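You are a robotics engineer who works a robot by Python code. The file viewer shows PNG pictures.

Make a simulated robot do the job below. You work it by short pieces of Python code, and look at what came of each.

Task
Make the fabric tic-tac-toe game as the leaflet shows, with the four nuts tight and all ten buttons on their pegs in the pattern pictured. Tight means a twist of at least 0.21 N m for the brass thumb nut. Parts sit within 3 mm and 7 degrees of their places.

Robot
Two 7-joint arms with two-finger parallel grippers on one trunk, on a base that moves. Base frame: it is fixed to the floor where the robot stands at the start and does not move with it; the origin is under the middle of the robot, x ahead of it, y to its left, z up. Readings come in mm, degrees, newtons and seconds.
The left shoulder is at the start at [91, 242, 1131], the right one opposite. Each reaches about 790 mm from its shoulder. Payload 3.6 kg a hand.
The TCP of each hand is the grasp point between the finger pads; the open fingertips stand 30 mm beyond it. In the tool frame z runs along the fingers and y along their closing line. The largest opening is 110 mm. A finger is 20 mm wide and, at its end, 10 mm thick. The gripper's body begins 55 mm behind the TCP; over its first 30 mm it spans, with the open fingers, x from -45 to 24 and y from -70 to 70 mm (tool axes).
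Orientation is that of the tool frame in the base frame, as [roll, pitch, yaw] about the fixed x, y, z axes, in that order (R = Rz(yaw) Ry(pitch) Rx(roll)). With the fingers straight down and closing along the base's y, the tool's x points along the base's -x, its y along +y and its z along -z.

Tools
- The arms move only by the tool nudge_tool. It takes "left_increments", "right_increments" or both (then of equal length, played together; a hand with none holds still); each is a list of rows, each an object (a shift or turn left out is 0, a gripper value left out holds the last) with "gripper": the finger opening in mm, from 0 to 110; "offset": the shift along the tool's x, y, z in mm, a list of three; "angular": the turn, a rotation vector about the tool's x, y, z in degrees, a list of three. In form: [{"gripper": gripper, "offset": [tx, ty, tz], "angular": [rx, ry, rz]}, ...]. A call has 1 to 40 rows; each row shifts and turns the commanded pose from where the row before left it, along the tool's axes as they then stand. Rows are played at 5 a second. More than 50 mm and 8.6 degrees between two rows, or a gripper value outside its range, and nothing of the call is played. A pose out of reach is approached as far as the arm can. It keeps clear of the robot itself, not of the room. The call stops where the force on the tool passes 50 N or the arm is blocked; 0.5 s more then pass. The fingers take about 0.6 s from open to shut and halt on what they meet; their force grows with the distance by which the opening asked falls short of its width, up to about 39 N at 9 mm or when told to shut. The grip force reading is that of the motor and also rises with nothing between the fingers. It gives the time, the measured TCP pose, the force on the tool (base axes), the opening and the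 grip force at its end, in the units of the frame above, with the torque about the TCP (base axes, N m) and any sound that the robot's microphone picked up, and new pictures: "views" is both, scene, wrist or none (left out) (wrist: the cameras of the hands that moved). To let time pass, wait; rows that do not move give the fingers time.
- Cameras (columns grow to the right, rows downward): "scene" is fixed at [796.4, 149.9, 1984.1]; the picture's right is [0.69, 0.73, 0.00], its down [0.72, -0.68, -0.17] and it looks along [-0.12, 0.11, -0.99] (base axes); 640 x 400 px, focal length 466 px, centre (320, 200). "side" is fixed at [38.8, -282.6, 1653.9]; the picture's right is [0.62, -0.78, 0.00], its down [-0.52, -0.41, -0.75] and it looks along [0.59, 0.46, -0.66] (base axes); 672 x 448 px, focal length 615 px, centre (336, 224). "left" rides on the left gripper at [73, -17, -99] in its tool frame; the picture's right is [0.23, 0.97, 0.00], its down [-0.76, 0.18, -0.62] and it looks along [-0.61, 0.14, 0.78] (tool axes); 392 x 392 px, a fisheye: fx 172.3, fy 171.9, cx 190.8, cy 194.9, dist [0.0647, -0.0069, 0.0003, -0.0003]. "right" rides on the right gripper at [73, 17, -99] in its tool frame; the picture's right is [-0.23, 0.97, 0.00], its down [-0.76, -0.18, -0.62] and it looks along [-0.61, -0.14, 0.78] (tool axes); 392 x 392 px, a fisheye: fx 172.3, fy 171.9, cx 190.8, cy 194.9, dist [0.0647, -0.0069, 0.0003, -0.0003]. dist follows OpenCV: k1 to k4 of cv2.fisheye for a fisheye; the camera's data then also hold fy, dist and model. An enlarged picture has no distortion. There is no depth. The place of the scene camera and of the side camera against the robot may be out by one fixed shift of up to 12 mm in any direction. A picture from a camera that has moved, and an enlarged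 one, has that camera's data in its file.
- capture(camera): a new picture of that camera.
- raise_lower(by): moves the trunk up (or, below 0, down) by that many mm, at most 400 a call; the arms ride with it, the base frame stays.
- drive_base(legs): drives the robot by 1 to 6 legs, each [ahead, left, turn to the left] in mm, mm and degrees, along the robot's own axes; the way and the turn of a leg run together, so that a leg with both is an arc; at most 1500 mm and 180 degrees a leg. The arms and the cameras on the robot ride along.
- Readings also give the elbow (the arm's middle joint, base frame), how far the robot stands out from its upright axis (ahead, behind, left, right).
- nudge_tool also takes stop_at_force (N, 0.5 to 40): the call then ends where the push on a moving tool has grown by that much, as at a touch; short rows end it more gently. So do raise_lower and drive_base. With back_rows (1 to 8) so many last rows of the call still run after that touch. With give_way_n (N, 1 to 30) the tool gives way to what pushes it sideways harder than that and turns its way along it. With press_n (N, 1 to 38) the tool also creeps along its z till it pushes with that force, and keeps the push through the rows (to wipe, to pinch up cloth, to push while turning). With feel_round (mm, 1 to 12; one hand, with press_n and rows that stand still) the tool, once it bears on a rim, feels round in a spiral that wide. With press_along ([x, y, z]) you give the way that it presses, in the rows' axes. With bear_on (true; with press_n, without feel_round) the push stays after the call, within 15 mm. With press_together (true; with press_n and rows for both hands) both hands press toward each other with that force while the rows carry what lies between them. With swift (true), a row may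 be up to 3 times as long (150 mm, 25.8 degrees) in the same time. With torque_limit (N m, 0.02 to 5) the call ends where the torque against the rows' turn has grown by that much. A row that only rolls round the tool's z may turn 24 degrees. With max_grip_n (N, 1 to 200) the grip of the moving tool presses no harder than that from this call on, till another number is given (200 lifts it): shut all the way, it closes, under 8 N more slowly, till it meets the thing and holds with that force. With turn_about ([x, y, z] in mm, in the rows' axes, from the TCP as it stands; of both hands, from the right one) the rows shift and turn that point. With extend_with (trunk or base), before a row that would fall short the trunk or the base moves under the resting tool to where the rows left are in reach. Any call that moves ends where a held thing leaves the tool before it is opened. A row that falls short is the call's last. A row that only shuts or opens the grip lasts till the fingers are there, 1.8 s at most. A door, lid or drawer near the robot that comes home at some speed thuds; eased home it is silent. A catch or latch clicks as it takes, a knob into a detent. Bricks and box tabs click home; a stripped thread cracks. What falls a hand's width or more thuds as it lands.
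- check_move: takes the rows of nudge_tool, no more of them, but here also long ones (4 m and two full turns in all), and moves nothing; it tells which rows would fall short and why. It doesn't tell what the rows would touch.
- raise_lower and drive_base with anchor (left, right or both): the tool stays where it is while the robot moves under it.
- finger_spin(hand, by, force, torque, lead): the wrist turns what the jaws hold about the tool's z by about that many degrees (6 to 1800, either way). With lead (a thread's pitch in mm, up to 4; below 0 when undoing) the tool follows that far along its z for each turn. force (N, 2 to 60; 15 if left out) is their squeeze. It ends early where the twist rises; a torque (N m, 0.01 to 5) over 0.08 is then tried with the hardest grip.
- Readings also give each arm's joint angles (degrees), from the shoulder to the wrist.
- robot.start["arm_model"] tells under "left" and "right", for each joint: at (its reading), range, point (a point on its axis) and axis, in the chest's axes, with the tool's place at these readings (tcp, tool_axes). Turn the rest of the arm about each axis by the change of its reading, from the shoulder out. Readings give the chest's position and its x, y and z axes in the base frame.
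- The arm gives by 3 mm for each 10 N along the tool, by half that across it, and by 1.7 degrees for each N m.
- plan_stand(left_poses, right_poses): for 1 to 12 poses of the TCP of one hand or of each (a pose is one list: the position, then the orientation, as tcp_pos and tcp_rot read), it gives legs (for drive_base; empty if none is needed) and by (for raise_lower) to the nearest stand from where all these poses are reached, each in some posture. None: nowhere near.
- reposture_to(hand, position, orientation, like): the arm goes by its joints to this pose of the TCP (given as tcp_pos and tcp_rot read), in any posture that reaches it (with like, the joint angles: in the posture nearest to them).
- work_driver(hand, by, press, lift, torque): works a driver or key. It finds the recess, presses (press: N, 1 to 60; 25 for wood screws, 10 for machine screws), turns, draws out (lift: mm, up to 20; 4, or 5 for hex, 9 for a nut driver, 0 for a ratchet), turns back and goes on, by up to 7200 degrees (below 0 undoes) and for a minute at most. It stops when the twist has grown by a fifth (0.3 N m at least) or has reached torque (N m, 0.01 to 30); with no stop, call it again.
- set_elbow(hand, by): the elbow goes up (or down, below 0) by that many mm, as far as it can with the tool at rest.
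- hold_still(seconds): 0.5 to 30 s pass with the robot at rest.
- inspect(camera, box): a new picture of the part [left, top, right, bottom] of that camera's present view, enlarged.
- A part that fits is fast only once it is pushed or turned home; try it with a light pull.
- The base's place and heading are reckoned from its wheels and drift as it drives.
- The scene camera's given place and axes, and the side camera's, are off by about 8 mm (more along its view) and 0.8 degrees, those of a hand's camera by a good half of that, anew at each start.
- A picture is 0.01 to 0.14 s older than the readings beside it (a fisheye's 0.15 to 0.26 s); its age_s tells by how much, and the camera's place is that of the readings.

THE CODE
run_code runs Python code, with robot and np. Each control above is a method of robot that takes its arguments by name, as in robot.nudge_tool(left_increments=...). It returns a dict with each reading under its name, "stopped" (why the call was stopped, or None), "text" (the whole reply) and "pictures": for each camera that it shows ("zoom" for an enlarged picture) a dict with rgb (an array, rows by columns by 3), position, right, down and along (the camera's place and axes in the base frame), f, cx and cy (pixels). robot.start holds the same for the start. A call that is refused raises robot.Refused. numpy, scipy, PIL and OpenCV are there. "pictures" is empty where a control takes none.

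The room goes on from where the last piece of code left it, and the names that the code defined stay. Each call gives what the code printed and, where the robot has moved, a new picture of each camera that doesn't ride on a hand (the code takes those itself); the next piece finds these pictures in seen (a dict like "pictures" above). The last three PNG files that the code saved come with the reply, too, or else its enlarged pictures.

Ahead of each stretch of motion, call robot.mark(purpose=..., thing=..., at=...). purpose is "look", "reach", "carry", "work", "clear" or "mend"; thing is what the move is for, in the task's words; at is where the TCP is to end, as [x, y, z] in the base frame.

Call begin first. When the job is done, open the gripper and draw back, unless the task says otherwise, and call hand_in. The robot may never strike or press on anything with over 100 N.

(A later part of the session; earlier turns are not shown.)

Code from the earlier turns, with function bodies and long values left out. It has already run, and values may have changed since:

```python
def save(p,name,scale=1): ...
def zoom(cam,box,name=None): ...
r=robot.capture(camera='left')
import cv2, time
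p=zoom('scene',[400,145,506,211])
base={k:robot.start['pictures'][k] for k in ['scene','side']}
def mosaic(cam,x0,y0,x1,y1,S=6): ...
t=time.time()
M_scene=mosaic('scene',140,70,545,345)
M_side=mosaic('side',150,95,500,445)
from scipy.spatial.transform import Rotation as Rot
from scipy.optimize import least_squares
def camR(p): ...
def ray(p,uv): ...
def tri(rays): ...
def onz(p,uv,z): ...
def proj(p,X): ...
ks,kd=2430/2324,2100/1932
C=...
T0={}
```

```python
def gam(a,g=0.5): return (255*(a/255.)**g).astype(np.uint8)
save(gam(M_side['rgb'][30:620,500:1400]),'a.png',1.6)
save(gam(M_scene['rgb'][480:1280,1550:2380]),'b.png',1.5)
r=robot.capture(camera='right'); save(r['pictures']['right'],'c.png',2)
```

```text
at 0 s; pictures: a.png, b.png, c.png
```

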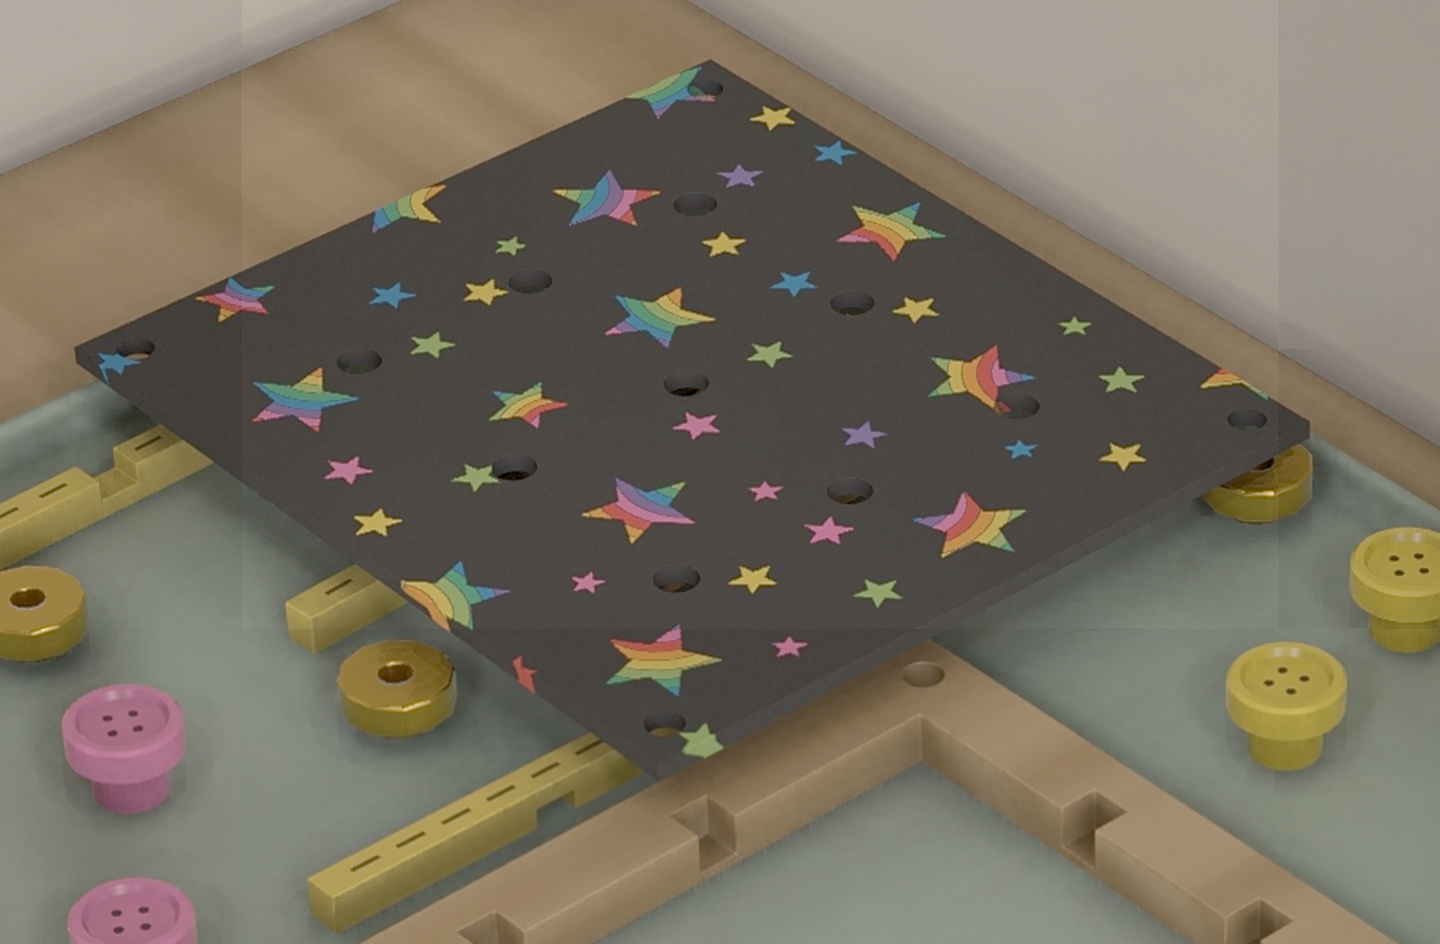

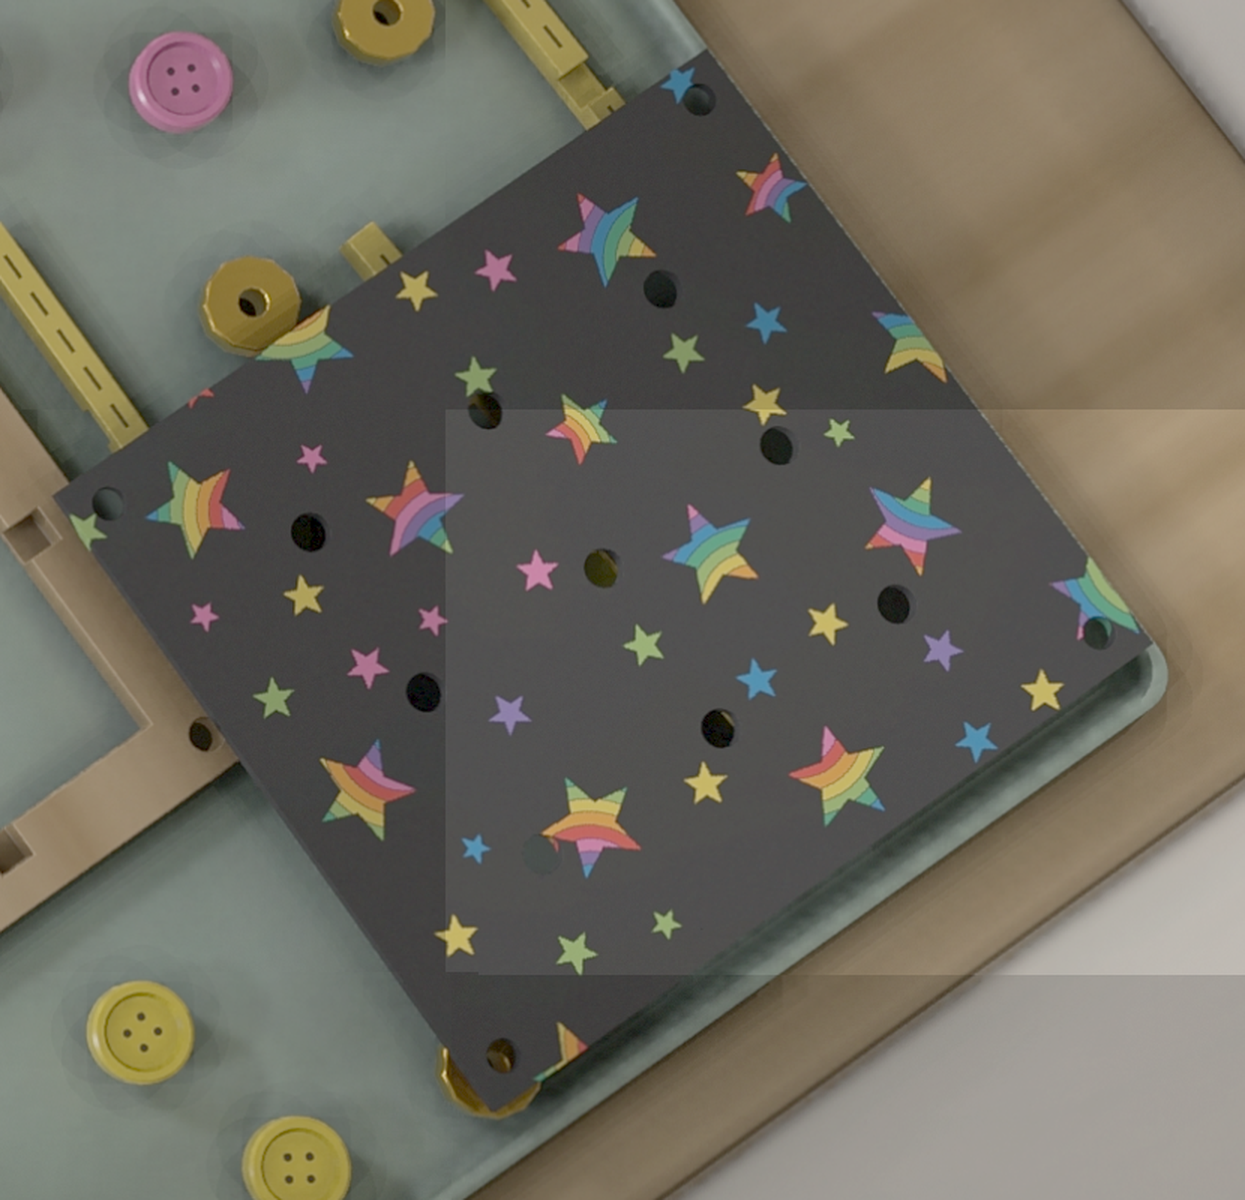

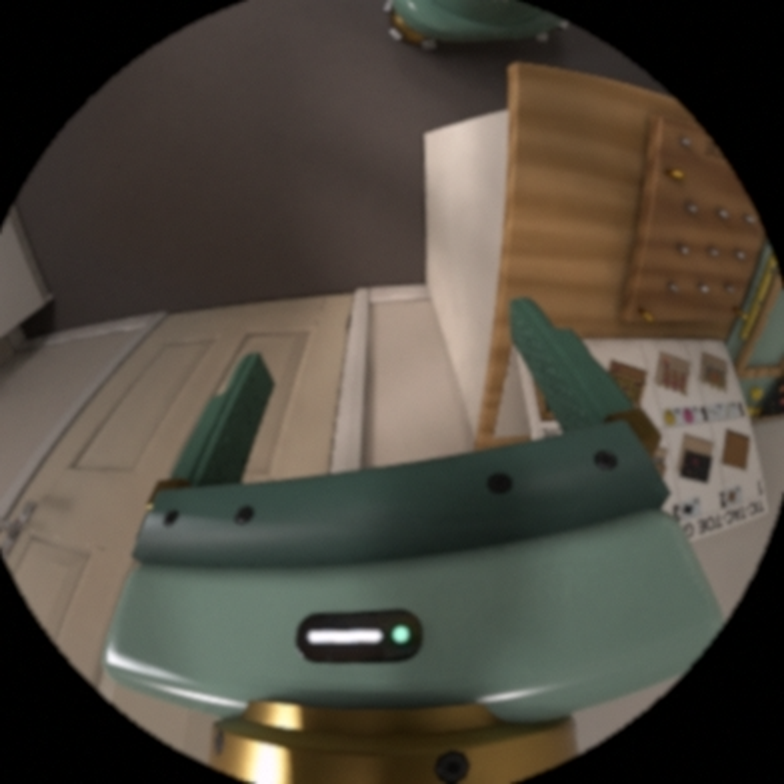

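```python
r=robot.hold_still(seconds=1.0); print(r['text'])
p=zoom('side',[230,95,390,200]); save(gam(p['rgb']),'a.png',1.5)
p=zoom('scene',[400,145,540,285]); save(gam(p['rgb']),'b.png',1.5)
```

```text
t: 1.0
left_tcp_pos: [348.8, 404.9, 1054.1]
left_tcp_rot: [-179.9, 0.0, -179.9]
left_contact_force: [-0.1, 0.0, 0.5]
left_mean force: [-0.49, 0.27, -0.18]
left_wrist_torque: [-0.02, -0.01, -0.02]
left_gripper_width: 110.1
left_grasp_force: 0.0
left_joint angles: [58.0, 88.4, -21.9, 125.8, 160.6, -143.3, 95.8]
left_elbow: [125.1, 553.2, 1136.9]
right_tcp_pos: [530.7, -375.3, 1093.0]
right_tcp_rot: [180.0, 0.0, 180.0]
right_contact_force: [-1.0, -0.3, -0.5]
right_mean force: [0.07, -0.16, -0.21]
right_wrist_torque: [0.0, 0.01, 0.03]
right_gripper_width: 109.7
right_grasp_force: 0.0
right_joint angles: [122.8, 56.1, -93.2, 84.5, -128.8, 133.7, 160.1]
right_elbow: [275.2, -485.2, 1201.8]
trunk travel left (down, up): [-248.0, 515.0]
robot x, y, heading: [1.7, -0.3, 0.2]
stands out: [583.0, 270.0, 620.0, 549.0]
chest position: [72.8, 0.7, 1134.3]
chest axes: [[0.9801, 0.0, -0.1985], [0.0, 1.0, 0.0], [0.1985, 0.0, 0.9801]]
at 1 s; pictures: scene, side, a.png, b.png
```

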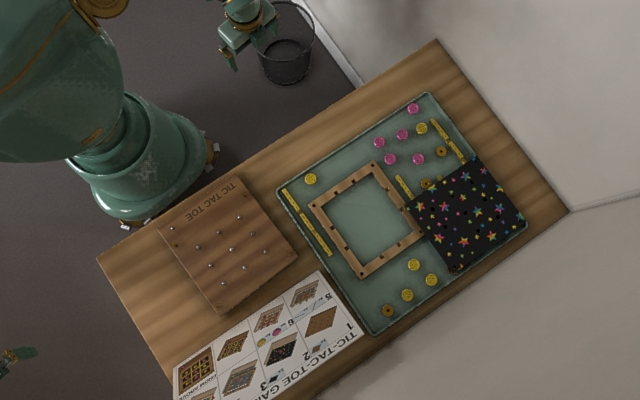

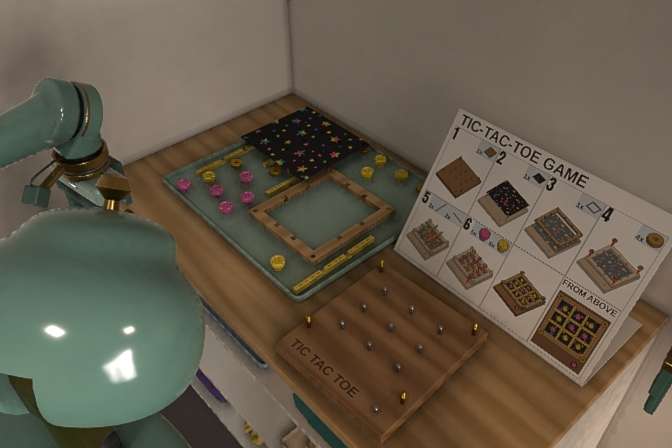

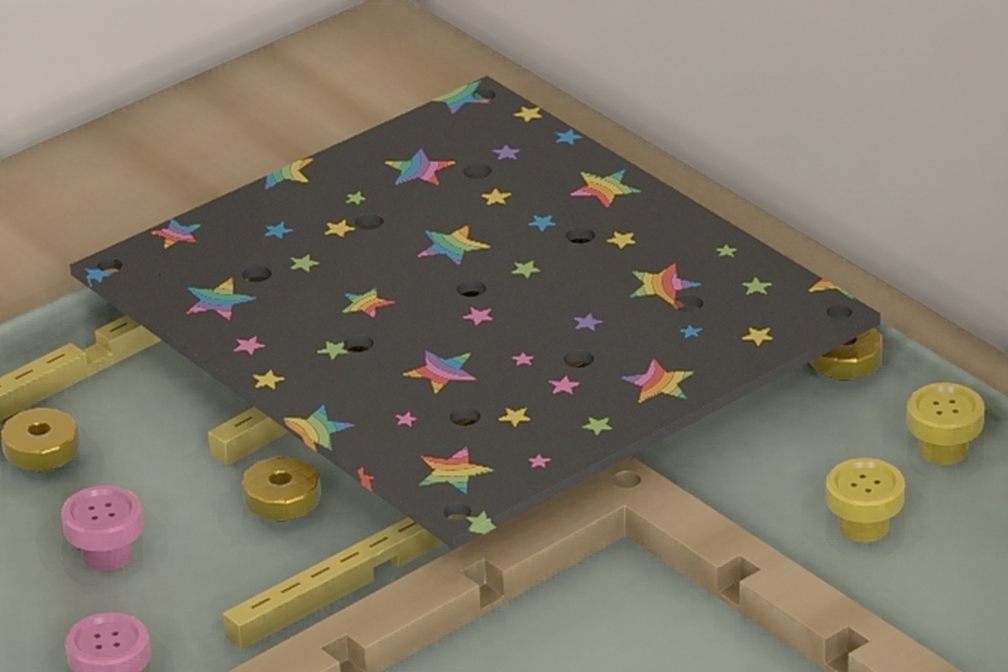

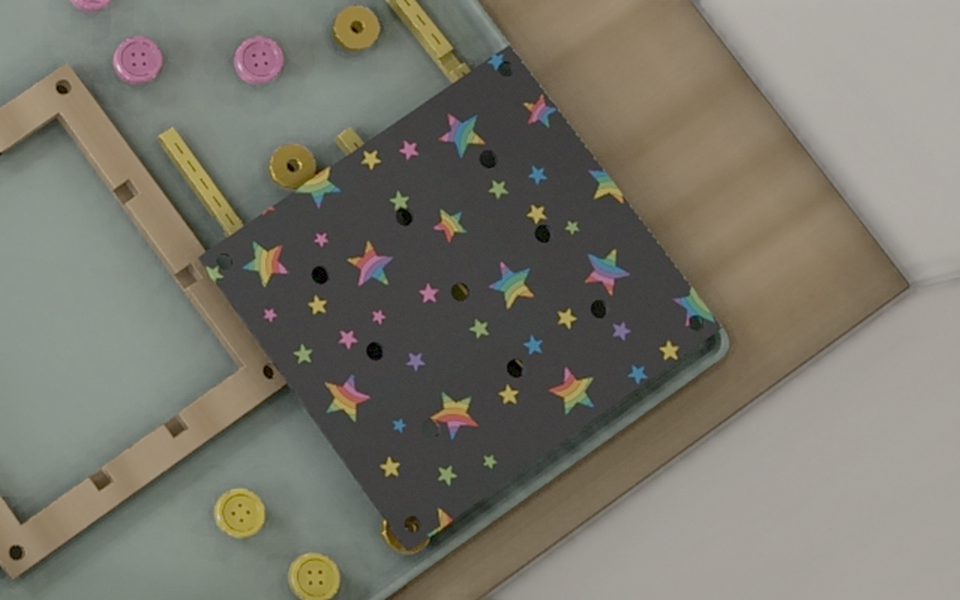

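```python
def adj(p,dx):
    q=dict(p); R=Rot.from_rotvec(np.radians(dx[3:6])).as_matrix()@camR(p)
    q['position']=np.array(p['position'])+dx[:3]; q['right'],q['down'],q['along']=R.T; return q
groups=[['fh_nl','fh_nr','fh_fr','fh_fl'],['P1','P2','P3','P4','P5','Y1','Y2','Y3','Y4','Y5'],['g00','g10','g20','g01','g11','g21','g02','g12','g22'],['s_nl','s_fl','s_fr','s_nr']]
keys=[k for k in C if k[0] not in 'bS' and not k.startswith('fab')]
def res(x):
    a=adj(M_scene,x[:6]); b=adj(M_side,x[6:12]); out=[]; X={}
    for k in keys:
        r1=ray(a,np.array(C[k][0])*ks); r2=ray(b,np.array(C[k][1])*kd)
        X[k],_=tri([r1,r2]); n=np.cross(r1[1],r2[1]); n/=np.linalg.norm(n)
        out.append((r1[0]-r2[0])@n/0.5)
    for g in groups:
        z=np.array([X[k][2] for k in g]); out+=list((z-z.mean())/0.4)
    out+=list(x[:3]/6)+list(x[3:6]/.5)+list(x[6:9]/6)+list(x[9:12]/.5)
    return np.array(out)
s=least_squares(res,np.zeros(12)); print(s.x, np.sqrt(np.mean(s.fun**2)))
cal=s.x.copy()
A=adj(M_scene,cal[:6]); B=adj(M_side,cal[6:])
T1={}
for k,(a,b) in C.items():
    x,e=tri([ray(A,np.array(a)*ks),ray(B,np.array(b)*kd)]); T1[k]=x; print(k,x,np.round(e[0],1))
def top(p,z,x0,x1,y0,y1,s=1.0):
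    # picture: up = +x, left = +y
    xs=np.arange(x1,x0,-1/s); ys=np.arange(y1,y0,-1/s)
    Xg,Yg=np.meshgrid(xs,ys,indexing='ij')
    uv=proj(p,np.c_[Xg.ravel(),Yg.ravel(),np.full(Xg.size,z)]).reshape(*Xg.shape,2).astype(np.float32)
    return cv2.remap(p['rgb'],uv[...,0]-.5,uv[...,1]-.5,cv2.INTER_CUBIC)
def grid(im,x0,x1,y0,y1,s,step=100):
    im=im.copy()
    for x in range(int(np.ceil(x0/step))*step,int(x1)+1,step):
        v=int((x1-x)*s); cv2.line(im,(0,v),(im.shape[1],v),(0,255,255),1); cv2.putText(im,str(x),(2,v-2),0,.45,(255,255,0),1)
    for y in range(int(np.ceil(y0/step))*step,int(y1)+1,step):
        u=int((y1-y)*s); cv2.line(im,(u,0),(u,im.shape[0]),(0,255,255),1); cv2.putText(im,str(y),(u+2,12),0,.45,(255,255,0),1)
    return im
sc=adj(base['scene'],cal[:6])
save(grid(gam(top(sc,830,200,1200,-400,900,1),.7),200,1200,-400,900,1),'a.png')
```

```text
[-3.11  1.29  0.65  0.64 -0.68 -0.56  3.11 -1.28 -0.65  0.27  0.17  0.28] 0.8064762795470776
fh_nl [693.91 459.2  826.94] 0.2
fh_nr [665.12 278.42 827.14] 0.1
fh_fr [869.2  246.25 826.91] 0.1
fh_fl [897.19 426.29 828.11] 0.4
P1 [660.32 641.52 832.91] 0.1
Y1 [712.22 619.3  832.79] 0.1
P2 [689.18 570.55 833.26] 0.0
P3 [663.14 513.95 833.06] 0.2
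P4 [713.69 502.51 832.4 ] 0.2
P5 [763.52 555.   832.04] 0.2
Y2 [611.33 319.45 832.58] 0.2
Y3 [942.27 354.82 832.3 ] 0.0
Y4 [997.43 359.25 832.89] 0.0
Y5 [982.66 290.12 832.59] 0.1
N1 [789.8  613.75 826.61] 0.0
N2 [822.15 524.54 826.67] 0.1
g00 [561.46 124.62 847.56] 0.3
g10 [614.39 118.83 847.53] 0.0
g20 [668.06 113.09 847.2 ] 0.0
g01 [554.5   63.52 848.1 ] 0.0
g11 [607.56  57.75 847.76] 0.0
g21 [660.94  51.46 848.15] 0.2
g02 [547.67   2.08 848.18] 0.1
g12 [601.11  -3.45 847.81] 0.1
g22 [654.56  -9.33 847.72] 0.2
gx [468.5  -11.88 842.93] 0.1
s_nl [529.26 170.44 861.34] 0.4
s_fl [710.14 150.5  861.89] 0.1
s_fr [687.34 -54.36 862.3 ] 0.5
s_nr [506.18 -34.72 862.28] 0.1
st_pink [929.24 523.38 839.27] 0.2
st_y [1001.95  513.63  839.44] 0.0
st_y2 [983.43 434.15 838.9 ] 0.1
st_y3 [1049.14  600.38  839.13] 0.3
st_y4 [850.83 556.11 839.68] 0.2
st_p2 [873.74 447.08 839.8 ] 0.1
st_b [925.05 620.58 839.78] 0.0
fab_nl [859.84 666.87 838.17] 0.0
fab_fl [1062.77  633.78  837.58] 0.3
fab_fr [1022.63  406.99  839.43] 0.2
b_nl [466.68 192.08 828.16] 0.1
b_nr [441.36 -42.58 830.13] 0.1
b_fr [705.09 -72.21 829.54] 0.4
S1a [583.31 250.71 823.69] 1.3
S1b [784.19 223.84 822.97] 0.0
S2a [713.04 659.2  823.14] 0.4
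S3a [756.03 485.72 821.99] 0.2
S4a [829.48 562.62 822.94] 0.1
at 1 s; pictures: a.png
```

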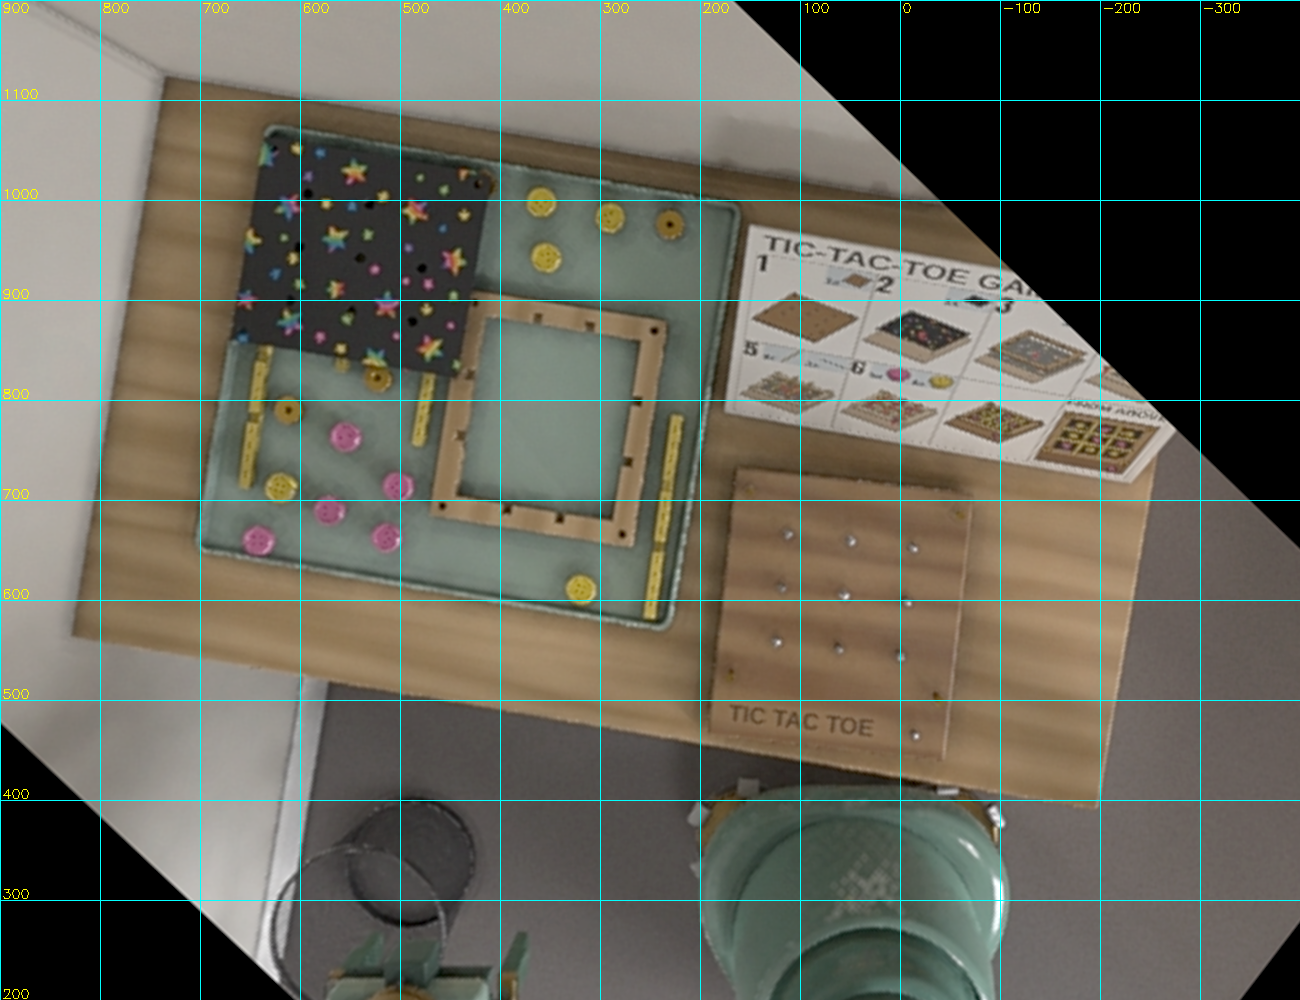

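```python
Z1=zoom('scene',[200,0,306,76]); Z2=zoom('scene',[0,325,106,391]); Z3=zoom('side',[10,150,140,237]); Z4=zoom('side',[560,350,672,425])
im=np.zeros((900,1350,3),np.uint8)
im[:400,:640]=gam(Z1['rgb'],.7); im[:400,675:675+640]=gam(Z2['rgb'],.7); im[450:898,:672]=gam(Z3['rgb'],.7); im[450:898,675:675+672]=gam(Z4['rgb'],.7)
save(im,'a.png')
ZL=zoom('left',[0,110,150,260]); save(ZL,'b.png',2); print({a:b for a,b in ZL.items() if a!='rgb'},ZL['rgb'].shape)
ZR=zoom('right',[280,50,392,180]); save(ZR,'c.png',2); print({a:b for a,b in ZR.items() if a!='rgb'})
```

```text
{'position': array([ 274.8,  388.7, 1153.5]), 'right': array([-0.23,  0.97, -0.  ]), 'down': array([0.76, 0.18, 0.62]), 'along': array([ 0.61,  0.14, -0.78]), 'f': 141.3, 'cx': 302.8, 'cy': 302.8, 'age_s': 0.254} (392, 392, 3)
{'position': array([ 458.2, -356.2, 1193.6]), 'right': array([0.23, 0.97, 0.  ]), 'down': array([ 0.76, -0.18,  0.62]), 'along': array([ 0.61, -0.14, -0.78]), 'f': 191.2, 'cx': -18.1, 'cy': 409.8, 'age_s': 0.17}
at 1 s; pictures: a.png, b.png, c.png
```

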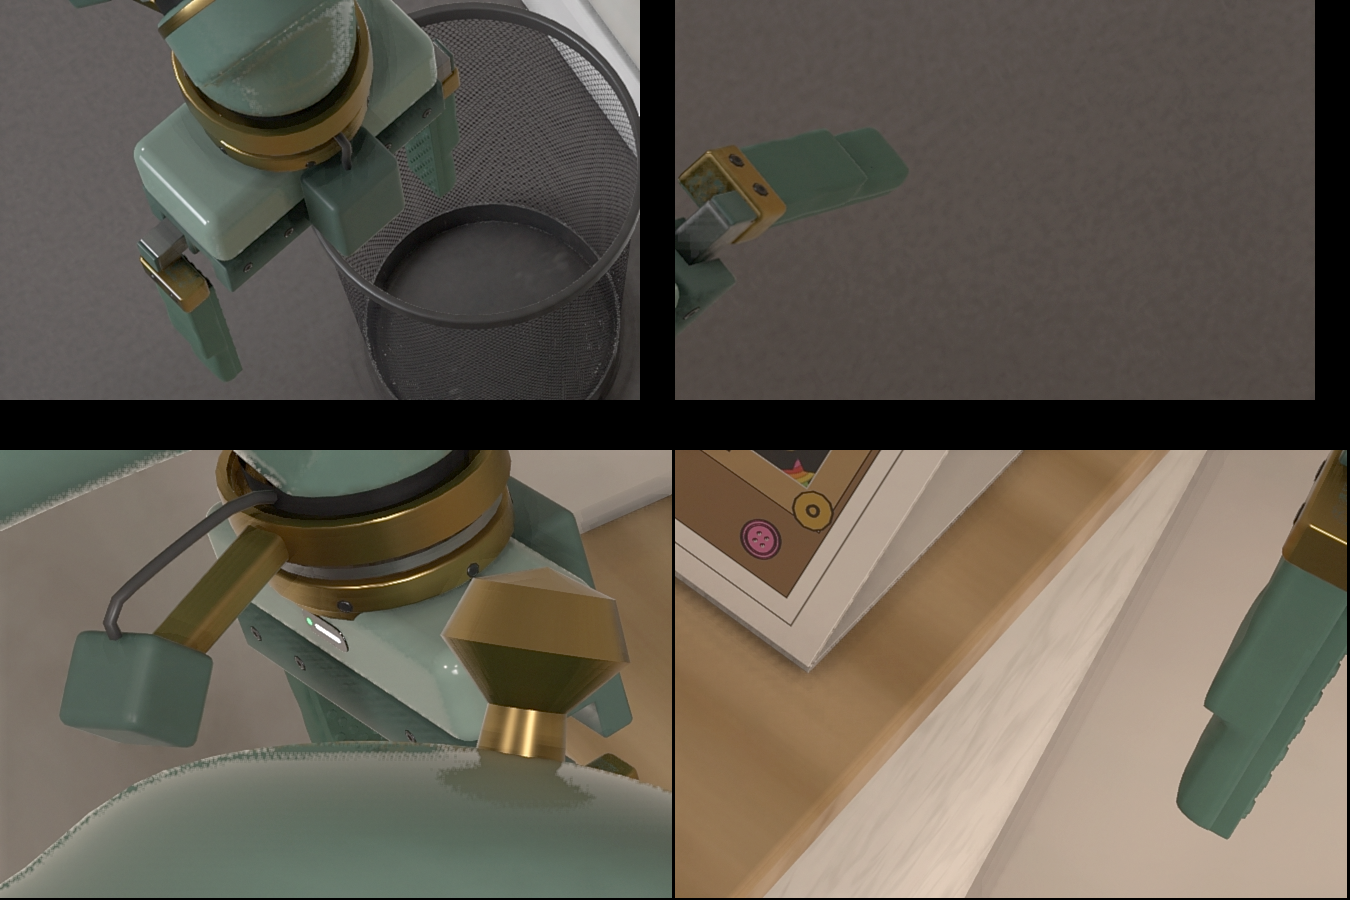

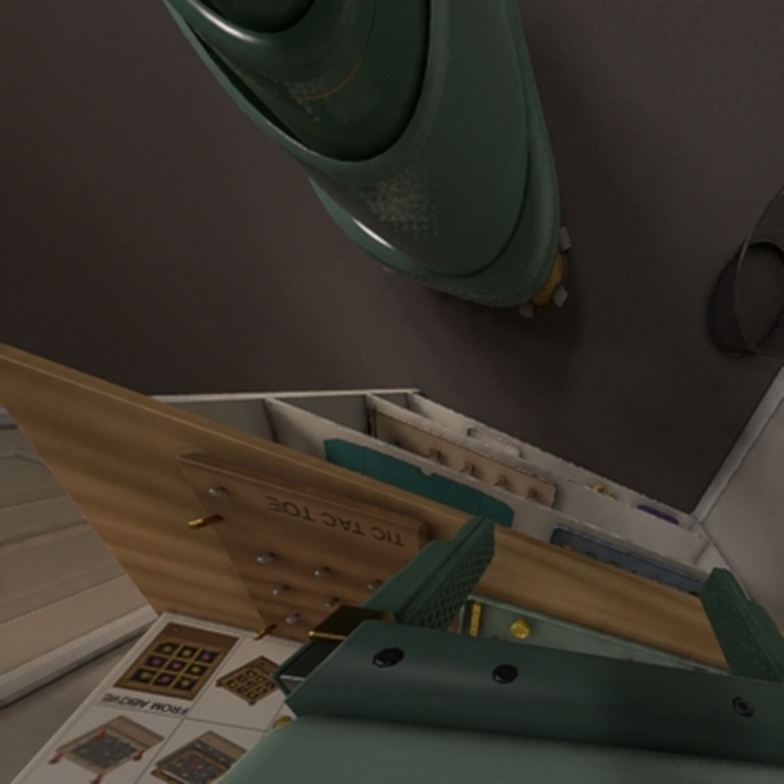

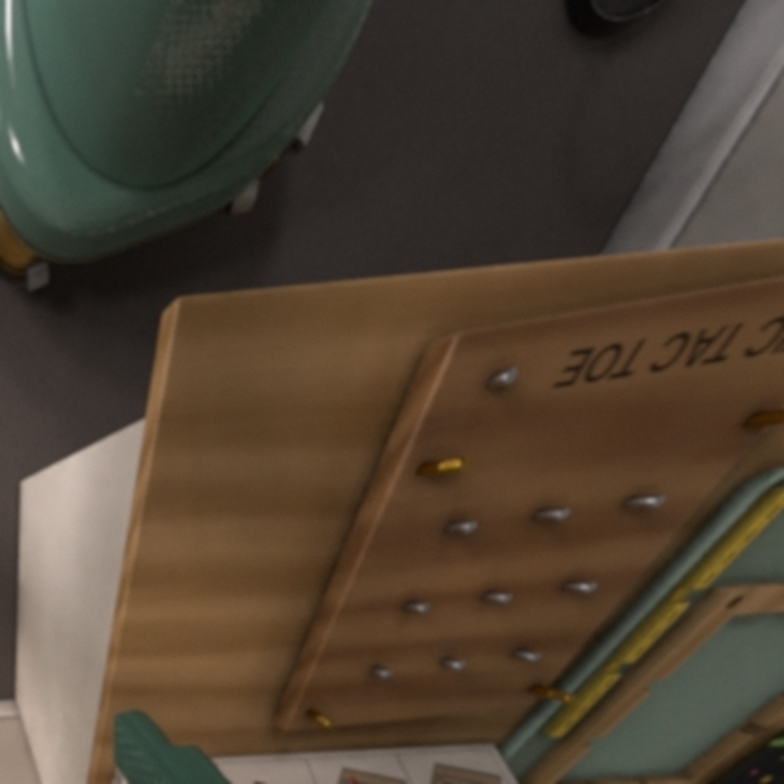

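```python
ZL=zoom('left',[15,135,80,200]); save(gam(ZL['rgb'],.7),'a.png',2); print({a:b for a,b in ZL.items() if a!='rgb'},ZL['rgb'].shape)
ZL2=zoom('left',[105,185,165,225]); save(gam(ZL2['rgb'],.7),'b.png',2); print({a:b for a,b in ZL2.items() if a!='rgb'},ZL['rgb'].shape)
ZR=zoom('right',[320,75,382,165]); save(gam(ZR['rgb'],.7),'c.png',2); print({a:b for a,b in ZR.items() if a!='rgb'})
```

```text
{'position': array([ 274.8,  388.7, 1153.5]), 'right': array([-0.23,  0.97, -0.  ]), 'down': array([0.76, 0.18, 0.62]), 'along': array([ 0.61,  0.14, -0.78]), 'f': 486.2, 'cx': 744.7, 'cy': 312.8, 'age_s': 0.254} (392, 392, 3)
{'position': array([ 274.8,  388.7, 1153.5]), 'right': array([-0.23,  0.97, -0.  ]), 'down': array([0.76, 0.18, 0.62]), 'along': array([ 0.61,  0.14, -0.78]), 'f': 1010.3, 'cx': 544.1, 'cy': 131.1, 'age_s': 0.254} (392, 392, 3)
{'position': array([ 458.2, -356.2, 1193.6]), 'right': array([0.23, 0.97, 0.  ]), 'down': array([ 0.76, -0.18,  0.62]), 'along': array([ 0.61, -0.14, -0.78]), 'f': 202.5, 'cx': -42.4, 'cy': 434.0, 'age_s': 0.17}
at 1 s; pictures: a.png, b.png, c.png
```

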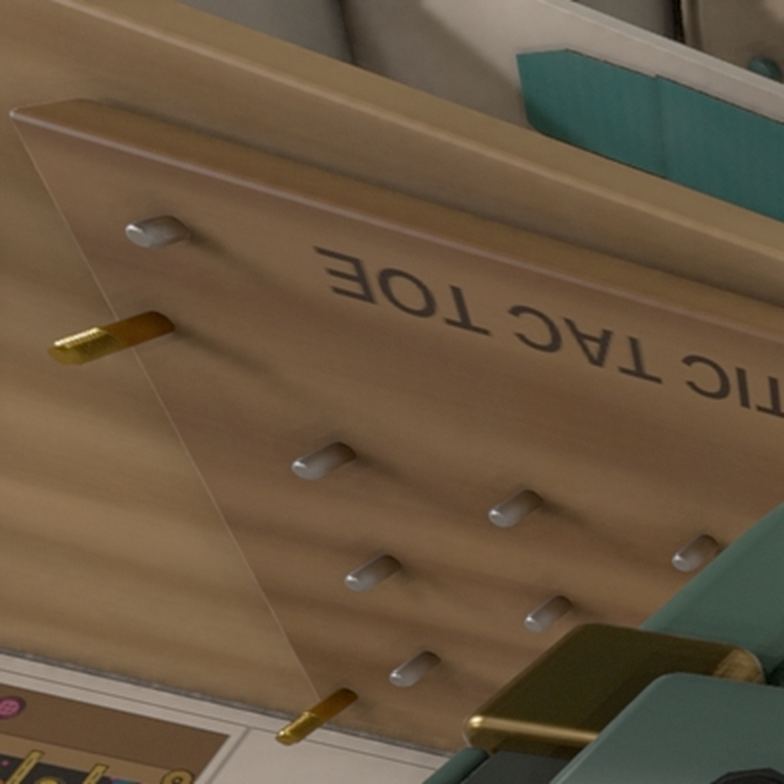

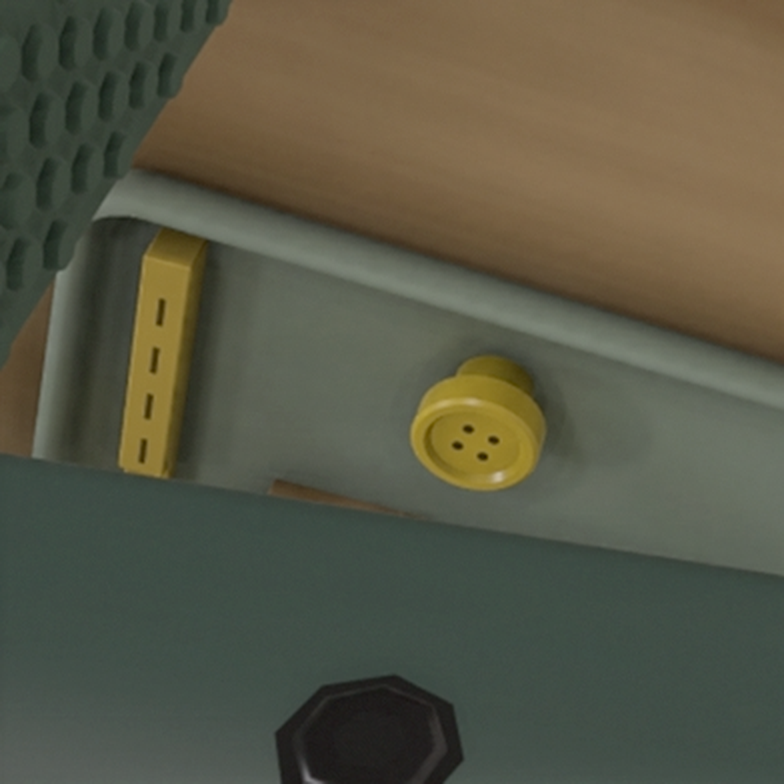

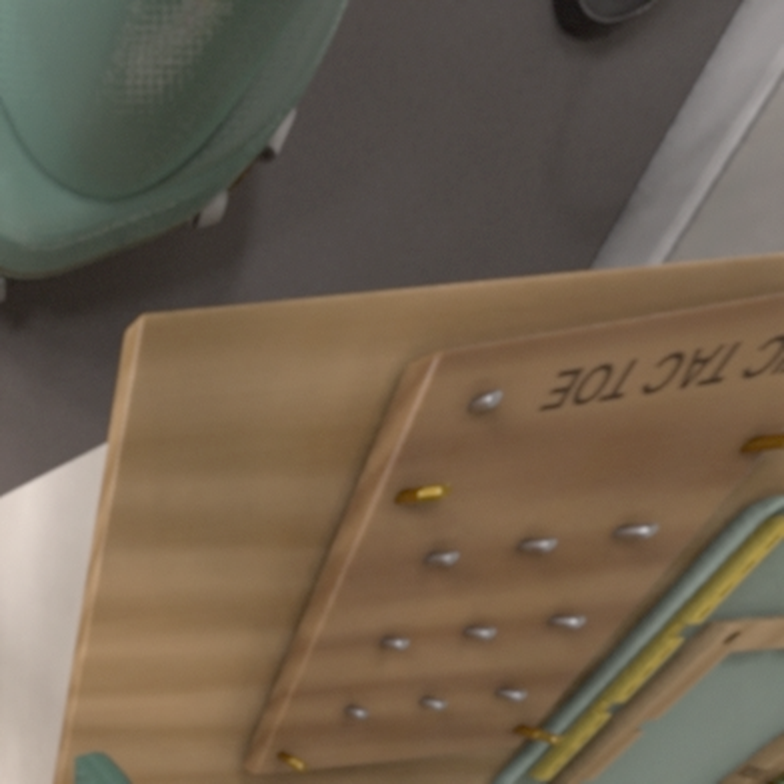

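```python
def RM(rpy): return Rot.from_euler('xyz',rpy,degrees=True).as_matrix()
def strip(p): return {a:b for a,b in p.items() if a!='rgb'}
S0=robot.start
pose0={h:(np.array(S0[h+'_tcp_pos'],float),RM(S0[h+'_tcp_rot'])) for h in ['left','right']}
OBS=[]  # cam, picture, uv, point, sigma(px), tool rotation
for k in keys:
    OBS.append(('scene',strip(M_scene),np.array(C[k][0])*ks,k,1.2,None)); OBS.append(('side',strip(M_side),np.array(C[k][1])*kd,k,1.2,None))
for k,uv in {'gx':(139,232),'s_nr':(58,354),'g02':(302,468),'g12':(355,581),'g22':(399,676),'g01':(498,517),'g11':(534,621),'g00':(681,561),'s_fr':(283,739)}.items():
    OBS.append(('left',strip(ZL),np.array(uv)/2,k,1.0,pose0['left'][1]))
OBS.append(('left',strip(ZL2),np.array((477,441))/2,'Y2',1.5,pose0['left'][1]))
for k,uv in {'gx':(495,398),'s_nr':(446,492),'g02':(454,557),'g01':(551,545),'g00':(651,531),'g12':(405,644),'g11':(491,634),'g10':(580,623),'g22':(364,714),'g21':(440,705),'g20':(521,696),'s_fr':(302,765)}.items():
    OBS.append(('right',strip(ZR),np.array(uv)/2,k,1.0,pose0['right'][1]))
def toolpt(h,v): return pose0[h][0]+pose0[h][1]@np.array(v,float)
FIX=[('scene',strip(Z1),(229,378),toolpt('left',(-7,-59,29)),5),('scene',strip(Z1),(445,195),toolpt('left',(-7,59,29)),5),
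     ('scene',strip(Z2),(893-675,150),toolpt('right',(0,62,29)),5),('side',strip(Z4),(1206-675,820-450),toolpt('right',(6,59,29)),6)]
CI={'scene':0,'side':1,'left':2,'right':3}
def adjc(cam,p,c,Rt):
    dx=c[6*CI[cam]:6*CI[cam]+6]
    if Rt is not None: dx=np.r_[Rt@dx[:3],Rt@dx[3:]]
    return adj(p,dx)
names=list(keys)
def resBA(x):
    c=x[:24]; X=dict(zip(names,x[24:].reshape(-1,3))); out=[]; cache={}
    for cam,p,uv,k,sg,Rt in OBS:
        key=(cam,p['cx'],p['cy'],p['f'])
        if key not in cache: cache[key]=adjc(cam,p,c,Rt)
        out+=list((proj(cache[key],X[k])[0]-uv)/sg)
    for cam,p,uv,P,sg in FIX: out+=list((proj(adjc(cam,p,c,None),P)[0]-uv)/sg)
    for g in groups:
        z=np.array([X[k][2] for k in g]); out+=list((z-z.mean())/0.3)
    out+=list(c/np.array([8,8,8,.5,.5,.5]*2+[2.5,2.5,2.5,.3,.3,.3]*2))
    return np.array(out)
x0=np.r_[cal,np.zeros(12),np.concatenate([T1[k] for k in names])]
s=least_squares(resBA,x0); cal2=s.x[:24]; print(cal2.reshape(4,6), np.sqrt(np.mean(s.fun**2)))
cov=np.linalg.inv(s.jac.T@s.jac); print(np.sqrt(np.diag(cov))[:30].reshape(-1,6))
print(s.fun[2*len(OBS):2*len(OBS)+8])
A=adj(M_scene,cal2[:6]); B=adj(M_side,cal2[6:12])
T2={}
for k,(a,b) in C.items():
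    x,e=tri([ray(A,np.array(a)*ks),ray(B,np.array(b)*kd)]); T2[k]=x; print(k,x,np.round(e[0],1))
```

```text
[[-0.92  7.98  5.48  0.6  -0.67 -0.49]
 [-1.85 -1.19 -0.48  0.31  0.15  0.36]
 [-1.69 -0.58 -0.36  0.09  0.05 -0.2 ]
 [ 1.03 -1.59 -1.83 -0.07 -0.17 -0.32]] 0.4117533518958895
[[4.09 3.55 2.27 0.17 0.22 0.13]
 [1.6  1.76 2.18 0.09 0.09 0.13]
 [1.7  1.7  1.66 0.16 0.18 0.16]
 [1.81 1.68 1.97 0.19 0.21 0.18]
 [1.56 1.76 1.94 1.31 1.35 1.92]]
[ 0.72 -0.58 -0.96 -0.03 -0.35  0.67 -0.01 -0.25]
fh_nl [694.57 468.13 819.96] 0.2
fh_nr [665.71 285.52 820.06] 0.2
fh_fr [871.89 253.33 819.81] 0.1
fh_fl [899.92 435.18 821.16] 0.4
P1 [660.41 652.16 826.12] 0.1
Y1 [712.85 629.8  826.  ] 0.1
P2 [689.65 580.56 826.42] 0.0
P3 [663.42 523.37 826.16] 0.2
P4 [714.49 511.9  825.51] 0.3
P5 [764.74 564.96 825.2 ] 0.2
Y2 [611.33 326.89 825.57] 0.2
Y3 [945.55 363.08 825.34] 0.0
Y4 [1001.26  367.63  825.96] 0.0
Y5 [986.44 297.79 825.58] 0.1
N1 [791.19 624.29 819.79] 0.0
N2 [823.99 534.27 819.78] 0.1
g00 [561.15 130.01 840.65] 0.3
g10 [614.64 124.24 840.59] 0.0
g20 [668.86 118.53 840.24] 0.0
g01 [554.19  68.28 841.19] 0.0
g11 [607.79  62.54 840.82] 0.0
g21 [661.73  56.26 841.19] 0.2
g02 [547.35   6.21 841.28] 0.1
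g12 [601.34   0.7  840.87] 0.1
g22 [655.35  -5.16 840.76] 0.1
gx [467.4   -8.   836.05] 0.1
s_nl [528.58 176.25 854.55] 0.4
s_fl [711.33 156.38 855.05] 0.1
s_fr [688.52 -50.59 855.44] 0.4
s_nr [505.48 -31.02 855.54] 0.1
st_pink [932.14 533.25 832.53] 0.2
st_y [1005.57  523.49  832.72] 0.0
st_y2 [987.   443.24 832.09] 0.1
st_y3 [1053.07  611.11  832.53] 0.4
st_y4 [852.91 566.19 832.94] 0.2
st_p2 [876.21 456.15 832.97] 0.1
st_b [927.76 631.36 833.14] 0.0
fab_nl [861.84 677.99 831.53] 0.1
fab_fl [1066.76  644.83  831.02] 0.3
fab_fr [1026.63  415.87  832.61] 0.2
b_nl [465.36 198.   821.11] 0.2
b_nr [440.02 -39.06 823.18] 0.1
b_fr [706.46 -68.59 822.39] 0.3
S1a [583.1  257.41 816.58] 1.4
S1b [786.05 230.57 815.82] 0.0
S2a [713.62 670.07 816.3 ] 0.4
S3a [757.27 494.99 815.  ] 0.2
S4a [831.34 572.72 816.05] 0.1
at 1 s; pictures: none, as the robot has not moved
```

```python
sc=adj(base['scene'],cal2[:6]); sd=adj(base['side'],cal2[6:12])
for n,uv,z in [('tbl near-left',(436,38),803),('tbl far-left',(569,211),803),('tbl near-right',(96,258),803),('bin bottom',(285,62),0),('bin rim c',(282,27),300),('bin rim e',(315,27),300),('skirt',(318,37),0),('skirt2',(353,88),0),('base l',(219,147),40),('base r',(124,228),40)]:
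    print(n,onz(sc,uv,z))
for n,a,b in [('leaf bl',(1025,1148),(1344,853)),('leaf tl',(1288,1516),(1711,73))]:
    print(n,tri([ray(A,np.array(a)*ks),ray(B,np.array(b)*kd)]))
print('leaf br',onz(sd,(581,386),805))
def rpy(R): return Rot.from_matrix(R).as_euler('xyz',degrees=True)
def down(yaw,tilt=0,tiltdir=0):
    # yaw: 0 = camera toward the robot, closing along y. tilt: fingers lean toward tiltdir (deg)
    R=Rot.from_euler('z',yaw,degrees=True).as_matrix()@np.diag([-1.,1,-1])
    a=np.radians(tiltdir); ax=np.array([np.sin(a),-np.cos(a),0])
    return Rot.from_rotvec(np.radians(tilt)*ax).as_matrix()@R
def P6(p,R): return [float(v) for v in list(p)+list(rpy(R))]
fy=-9.3
fc=np.array([945.,549.]); u=np.array([np.cos(np.radians(fy)),np.sin(np.radians(fy))]); v=np.array([-u[1],u[0]])
for nm,yl,yr in [('cam inward',fy+90,fy-90),('cam outward',fy-90,fy+90),('cam back',fy,fy)]:
    r=robot.plan_stand(left_poses=[P6([*(fc+125*v),853],down(yl))],right_poses=[P6([*(fc-125*v),853],down(yr))]); print(nm,r['text'])
r=robot.plan_stand(left_poses=[P6([1025,425,845],down(0)),P6([505,-31,870],down(0)),P6([660,652,850],down(0))]); print(r['text'])
```

```text
tbl near-left [558.29 852.85 803.  ]
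tbl far-left [1130.84  756.53  803.  ]
tbl near-right [ 383.48 -200.21  803.  ]
bin bottom [  6.6  736.04   0.  ]
bin rim c [ 10.7  740.09 300.  ]
bin rim e [ 99.17 834.17 300.  ]
skirt [ 20.95 929.99  -0.  ]
skirt2 [308.51 873.68   0.  ]
base l [113.13 251.11  40.  ]
base r [ 102.14 -267.81   40.  ]
leaf bl (array([791.39, 182.78, 804.65]), [np.float64(0.050708626012227864), np.float64(0.050708626012310055)])
leaf tl (array([ 941.13,  156.91, 1065.04]), [np.float64(0.27538885809247876), np.float64(0.2753888580924726)])
leaf br [ 718.84 -231.51  805.  ]
cam inward legs: None
by: None
cam outward legs: None
by: None
cam back legs: None
by: None
legs: [[225.0, 225.0, 0.0], [0.0, 0.0, -30.0]]
by: -100.0
at 1 s; pictures: scene, side
```

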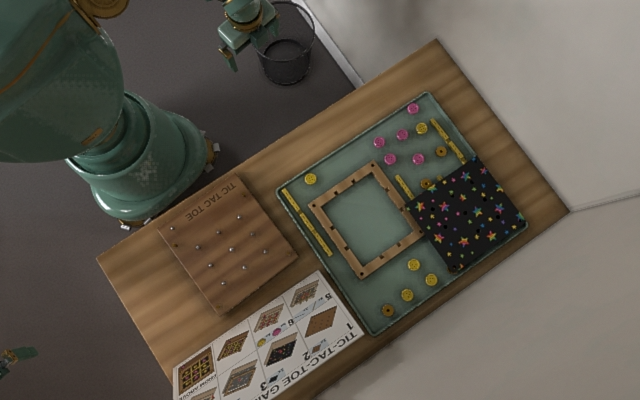

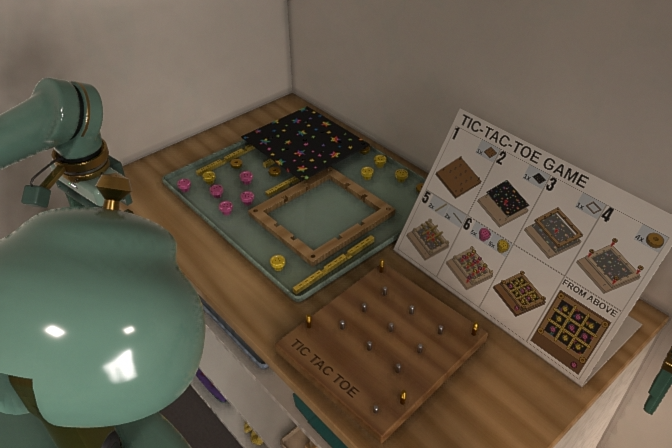

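```python
t=time.time()
for tilt in [20,35,50]:
  for nm,yl,yr in [('cam inward',fy+90,fy-90),('cam outward',fy-90,fy+90),('cam back',fy,fy)]:
    r=robot.plan_stand(left_poses=[P6([*(fc+125*v),850],down(yl,tilt,fy))],right_poses=[P6([*(fc-125*v),850],down(yr,tilt,fy))]); print(tilt,nm,r['text'].replace('\n',' '),round(time.time()-t))
```

```text
20 cam inward legs: None by: None 0
20 cam outward legs: None by: None 1
20 cam back legs: None by: None 1
35 cam inward legs: [[225.0, 375.0, 0.0]] by: -100.0 1
35 cam outward legs: [[225.0, 375.0, 0.0]] by: -100.0 2
35 cam back legs: [[225.0, 375.0, 0.0]] by: -100.0 2
50 cam inward legs: [[225.0, 375.0, 0.0]] by: -100.0 2
50 cam outward legs: [[225.0, 375.0, 0.0]] by: -100.0 2
50 cam back legs: [[225.0, 375.0, 0.0]] by: -100.0 3
at 1 s; pictures: scene, side
```

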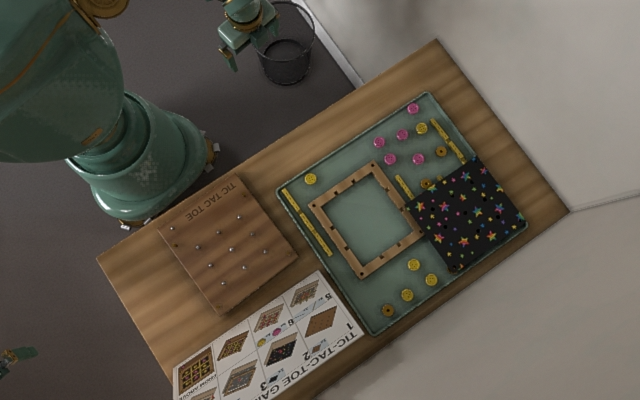

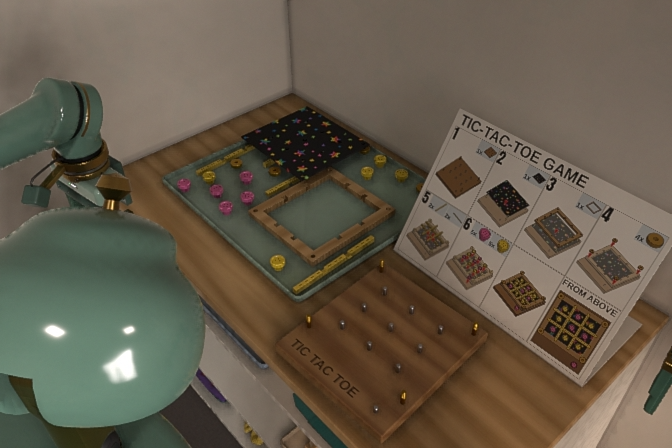

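```python
def rows_between(p0,R0,p1,R1,n,grip=None):
    # n equal steps from pose 0 to pose 1, in tool axes
    rows=[];pp,RR=np.array(p0,float),R0
    rv=Rot.from_matrix(R0.T@R1).as_rotvec()
    for i in range(1,n+1):
        s=i/n; p=np.array(p0)+(np.array(p1)-p0)*s; R=R0@Rot.from_rotvec(rv*s).as_matrix()
        row={'offset':[float(a) for a in RR.T@(p-pp)],'angular':[float(a) for a in np.degrees(Rot.from_matrix(RR.T@R).as_rotvec())]}
        if grip is not None: row['gripper']=float(grip)
        rows.append(row); pp,RR=p,R
    return rows
for x in [650,700,750,800,850,900,950,1000]:
    r=robot.check_move(left_increments=rows_between(*pose0['left'],np.array([x,242,850.]),down(0),1)); print(x,r['text'])
```

```text
650 every row is in reach
700 left hand would fall short: row 1 (row 1: the arm is stretched; short by 15.0 mm and 0.0 degrees; the last pose is in reach with the trunk moved by -150.0 mm; with extend_with the robot looks for a place from which the rows are in reach)
750 left hand would fall short: row 1 (row 1: the arm is stretched; short by 72.0 mm and 0.0 degrees; the last pose is in reach with the trunk moved by -150.0 mm; with extend_with the robot looks for a place from which the rows are in reach)
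800 left hand would fall short: row 1 (row 1: the arm is stretched; short by 126.0 mm and 0.0 degrees; no clear posture reaches the last pose from here; it does with the base 100.0 mm ahead and 0.0 to the left and the trunk moved by -150.0; with extend_with the robot looks for a place from which the rows are in reach)
850 left hand would fall short: row 1 (row 1: the arm is stretched; short by 180.0 mm and 0.0 degrees; no clear posture reaches the last pose from here; it does with the base 200.0 mm ahead and 0.0 to the left and the trunk moved by -150.0; with extend_with the robot looks for a place from which the rows are in reach)
900 left hand would fall short: row 1 (row 1: the arm is stretched; short by 232.0 mm and 0.0 degrees; no clear posture reaches the last pose from here; it does with the base 200.0 mm ahead and 0.0 to the left and the trunk moved by -150.0; with extend_with the robot looks for a place from which the rows are in reach)
950 left hand would fall short: row 1 (row 1: the arm is stretched; short by 286.0 mm and 0.0 degrees; no clear posture reaches the last pose from here; it does with the base 300.0 mm ahead and 0.0 to the left and the trunk moved by -150.0; with extend_with the robot looks for a place from which the rows are in reach)
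1000 left hand would fall short: row 1 (row 1: the arm is stretched; short by 336.0 mm and 0.0 degrees; no clear posture reaches the last pose from here; it does with the base 300.0 mm ahead and 0.0 to the left and the trunk moved by -150.0; with extend_with the robot looks for a place from which the rows are in reach)
at 1 s; pictures: scene, side
```

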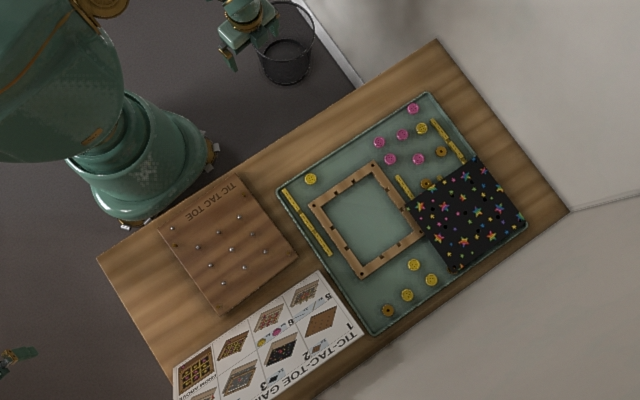

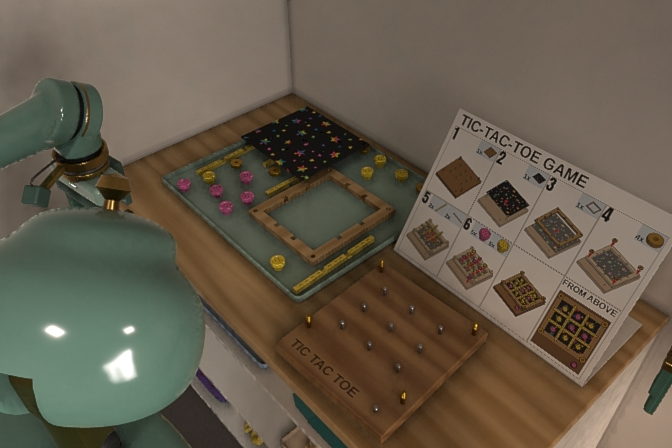

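```python
save(grid(gam(top(sc,60,-350,600,-400,1000,.8),.6),-350,600,-400,1000,.8),'a.png')
pl=robot.capture(camera='left')['pictures']['left']
save(grid(gam(top(pl,30,-350,600,-400,1000,.8),.6),-350,600,-400,1000,.8),'b.png')
# leaflet, rectified
bl=np.array([791.39,182.78,804.65]); tl=np.array([941.13,156.91,1065.04]); br=np.array([718.84,-231.51,805.])
Ml=mosaic('side',385,100,672,395); Ml=adj(Ml,cal2[6:12])
uu,vv=np.meshgrid(np.linspace(0,1,1680),np.linspace(1,0,1200))
X=bl+uu[...,None]*(br-bl)+vv[...,None]*(tl-bl)
uv=proj(Ml,X.reshape(-1,3)).reshape(*uu.shape,2).astype(np.float32)
LEAF=cv2.remap(Ml['rgb'],uv[...,0],uv[...,1],cv2.INTER_CUBIC); save(gam(LEAF,.65),'c.png')
```

```text
at 1 s; pictures: a.png, b.png, c.png
```

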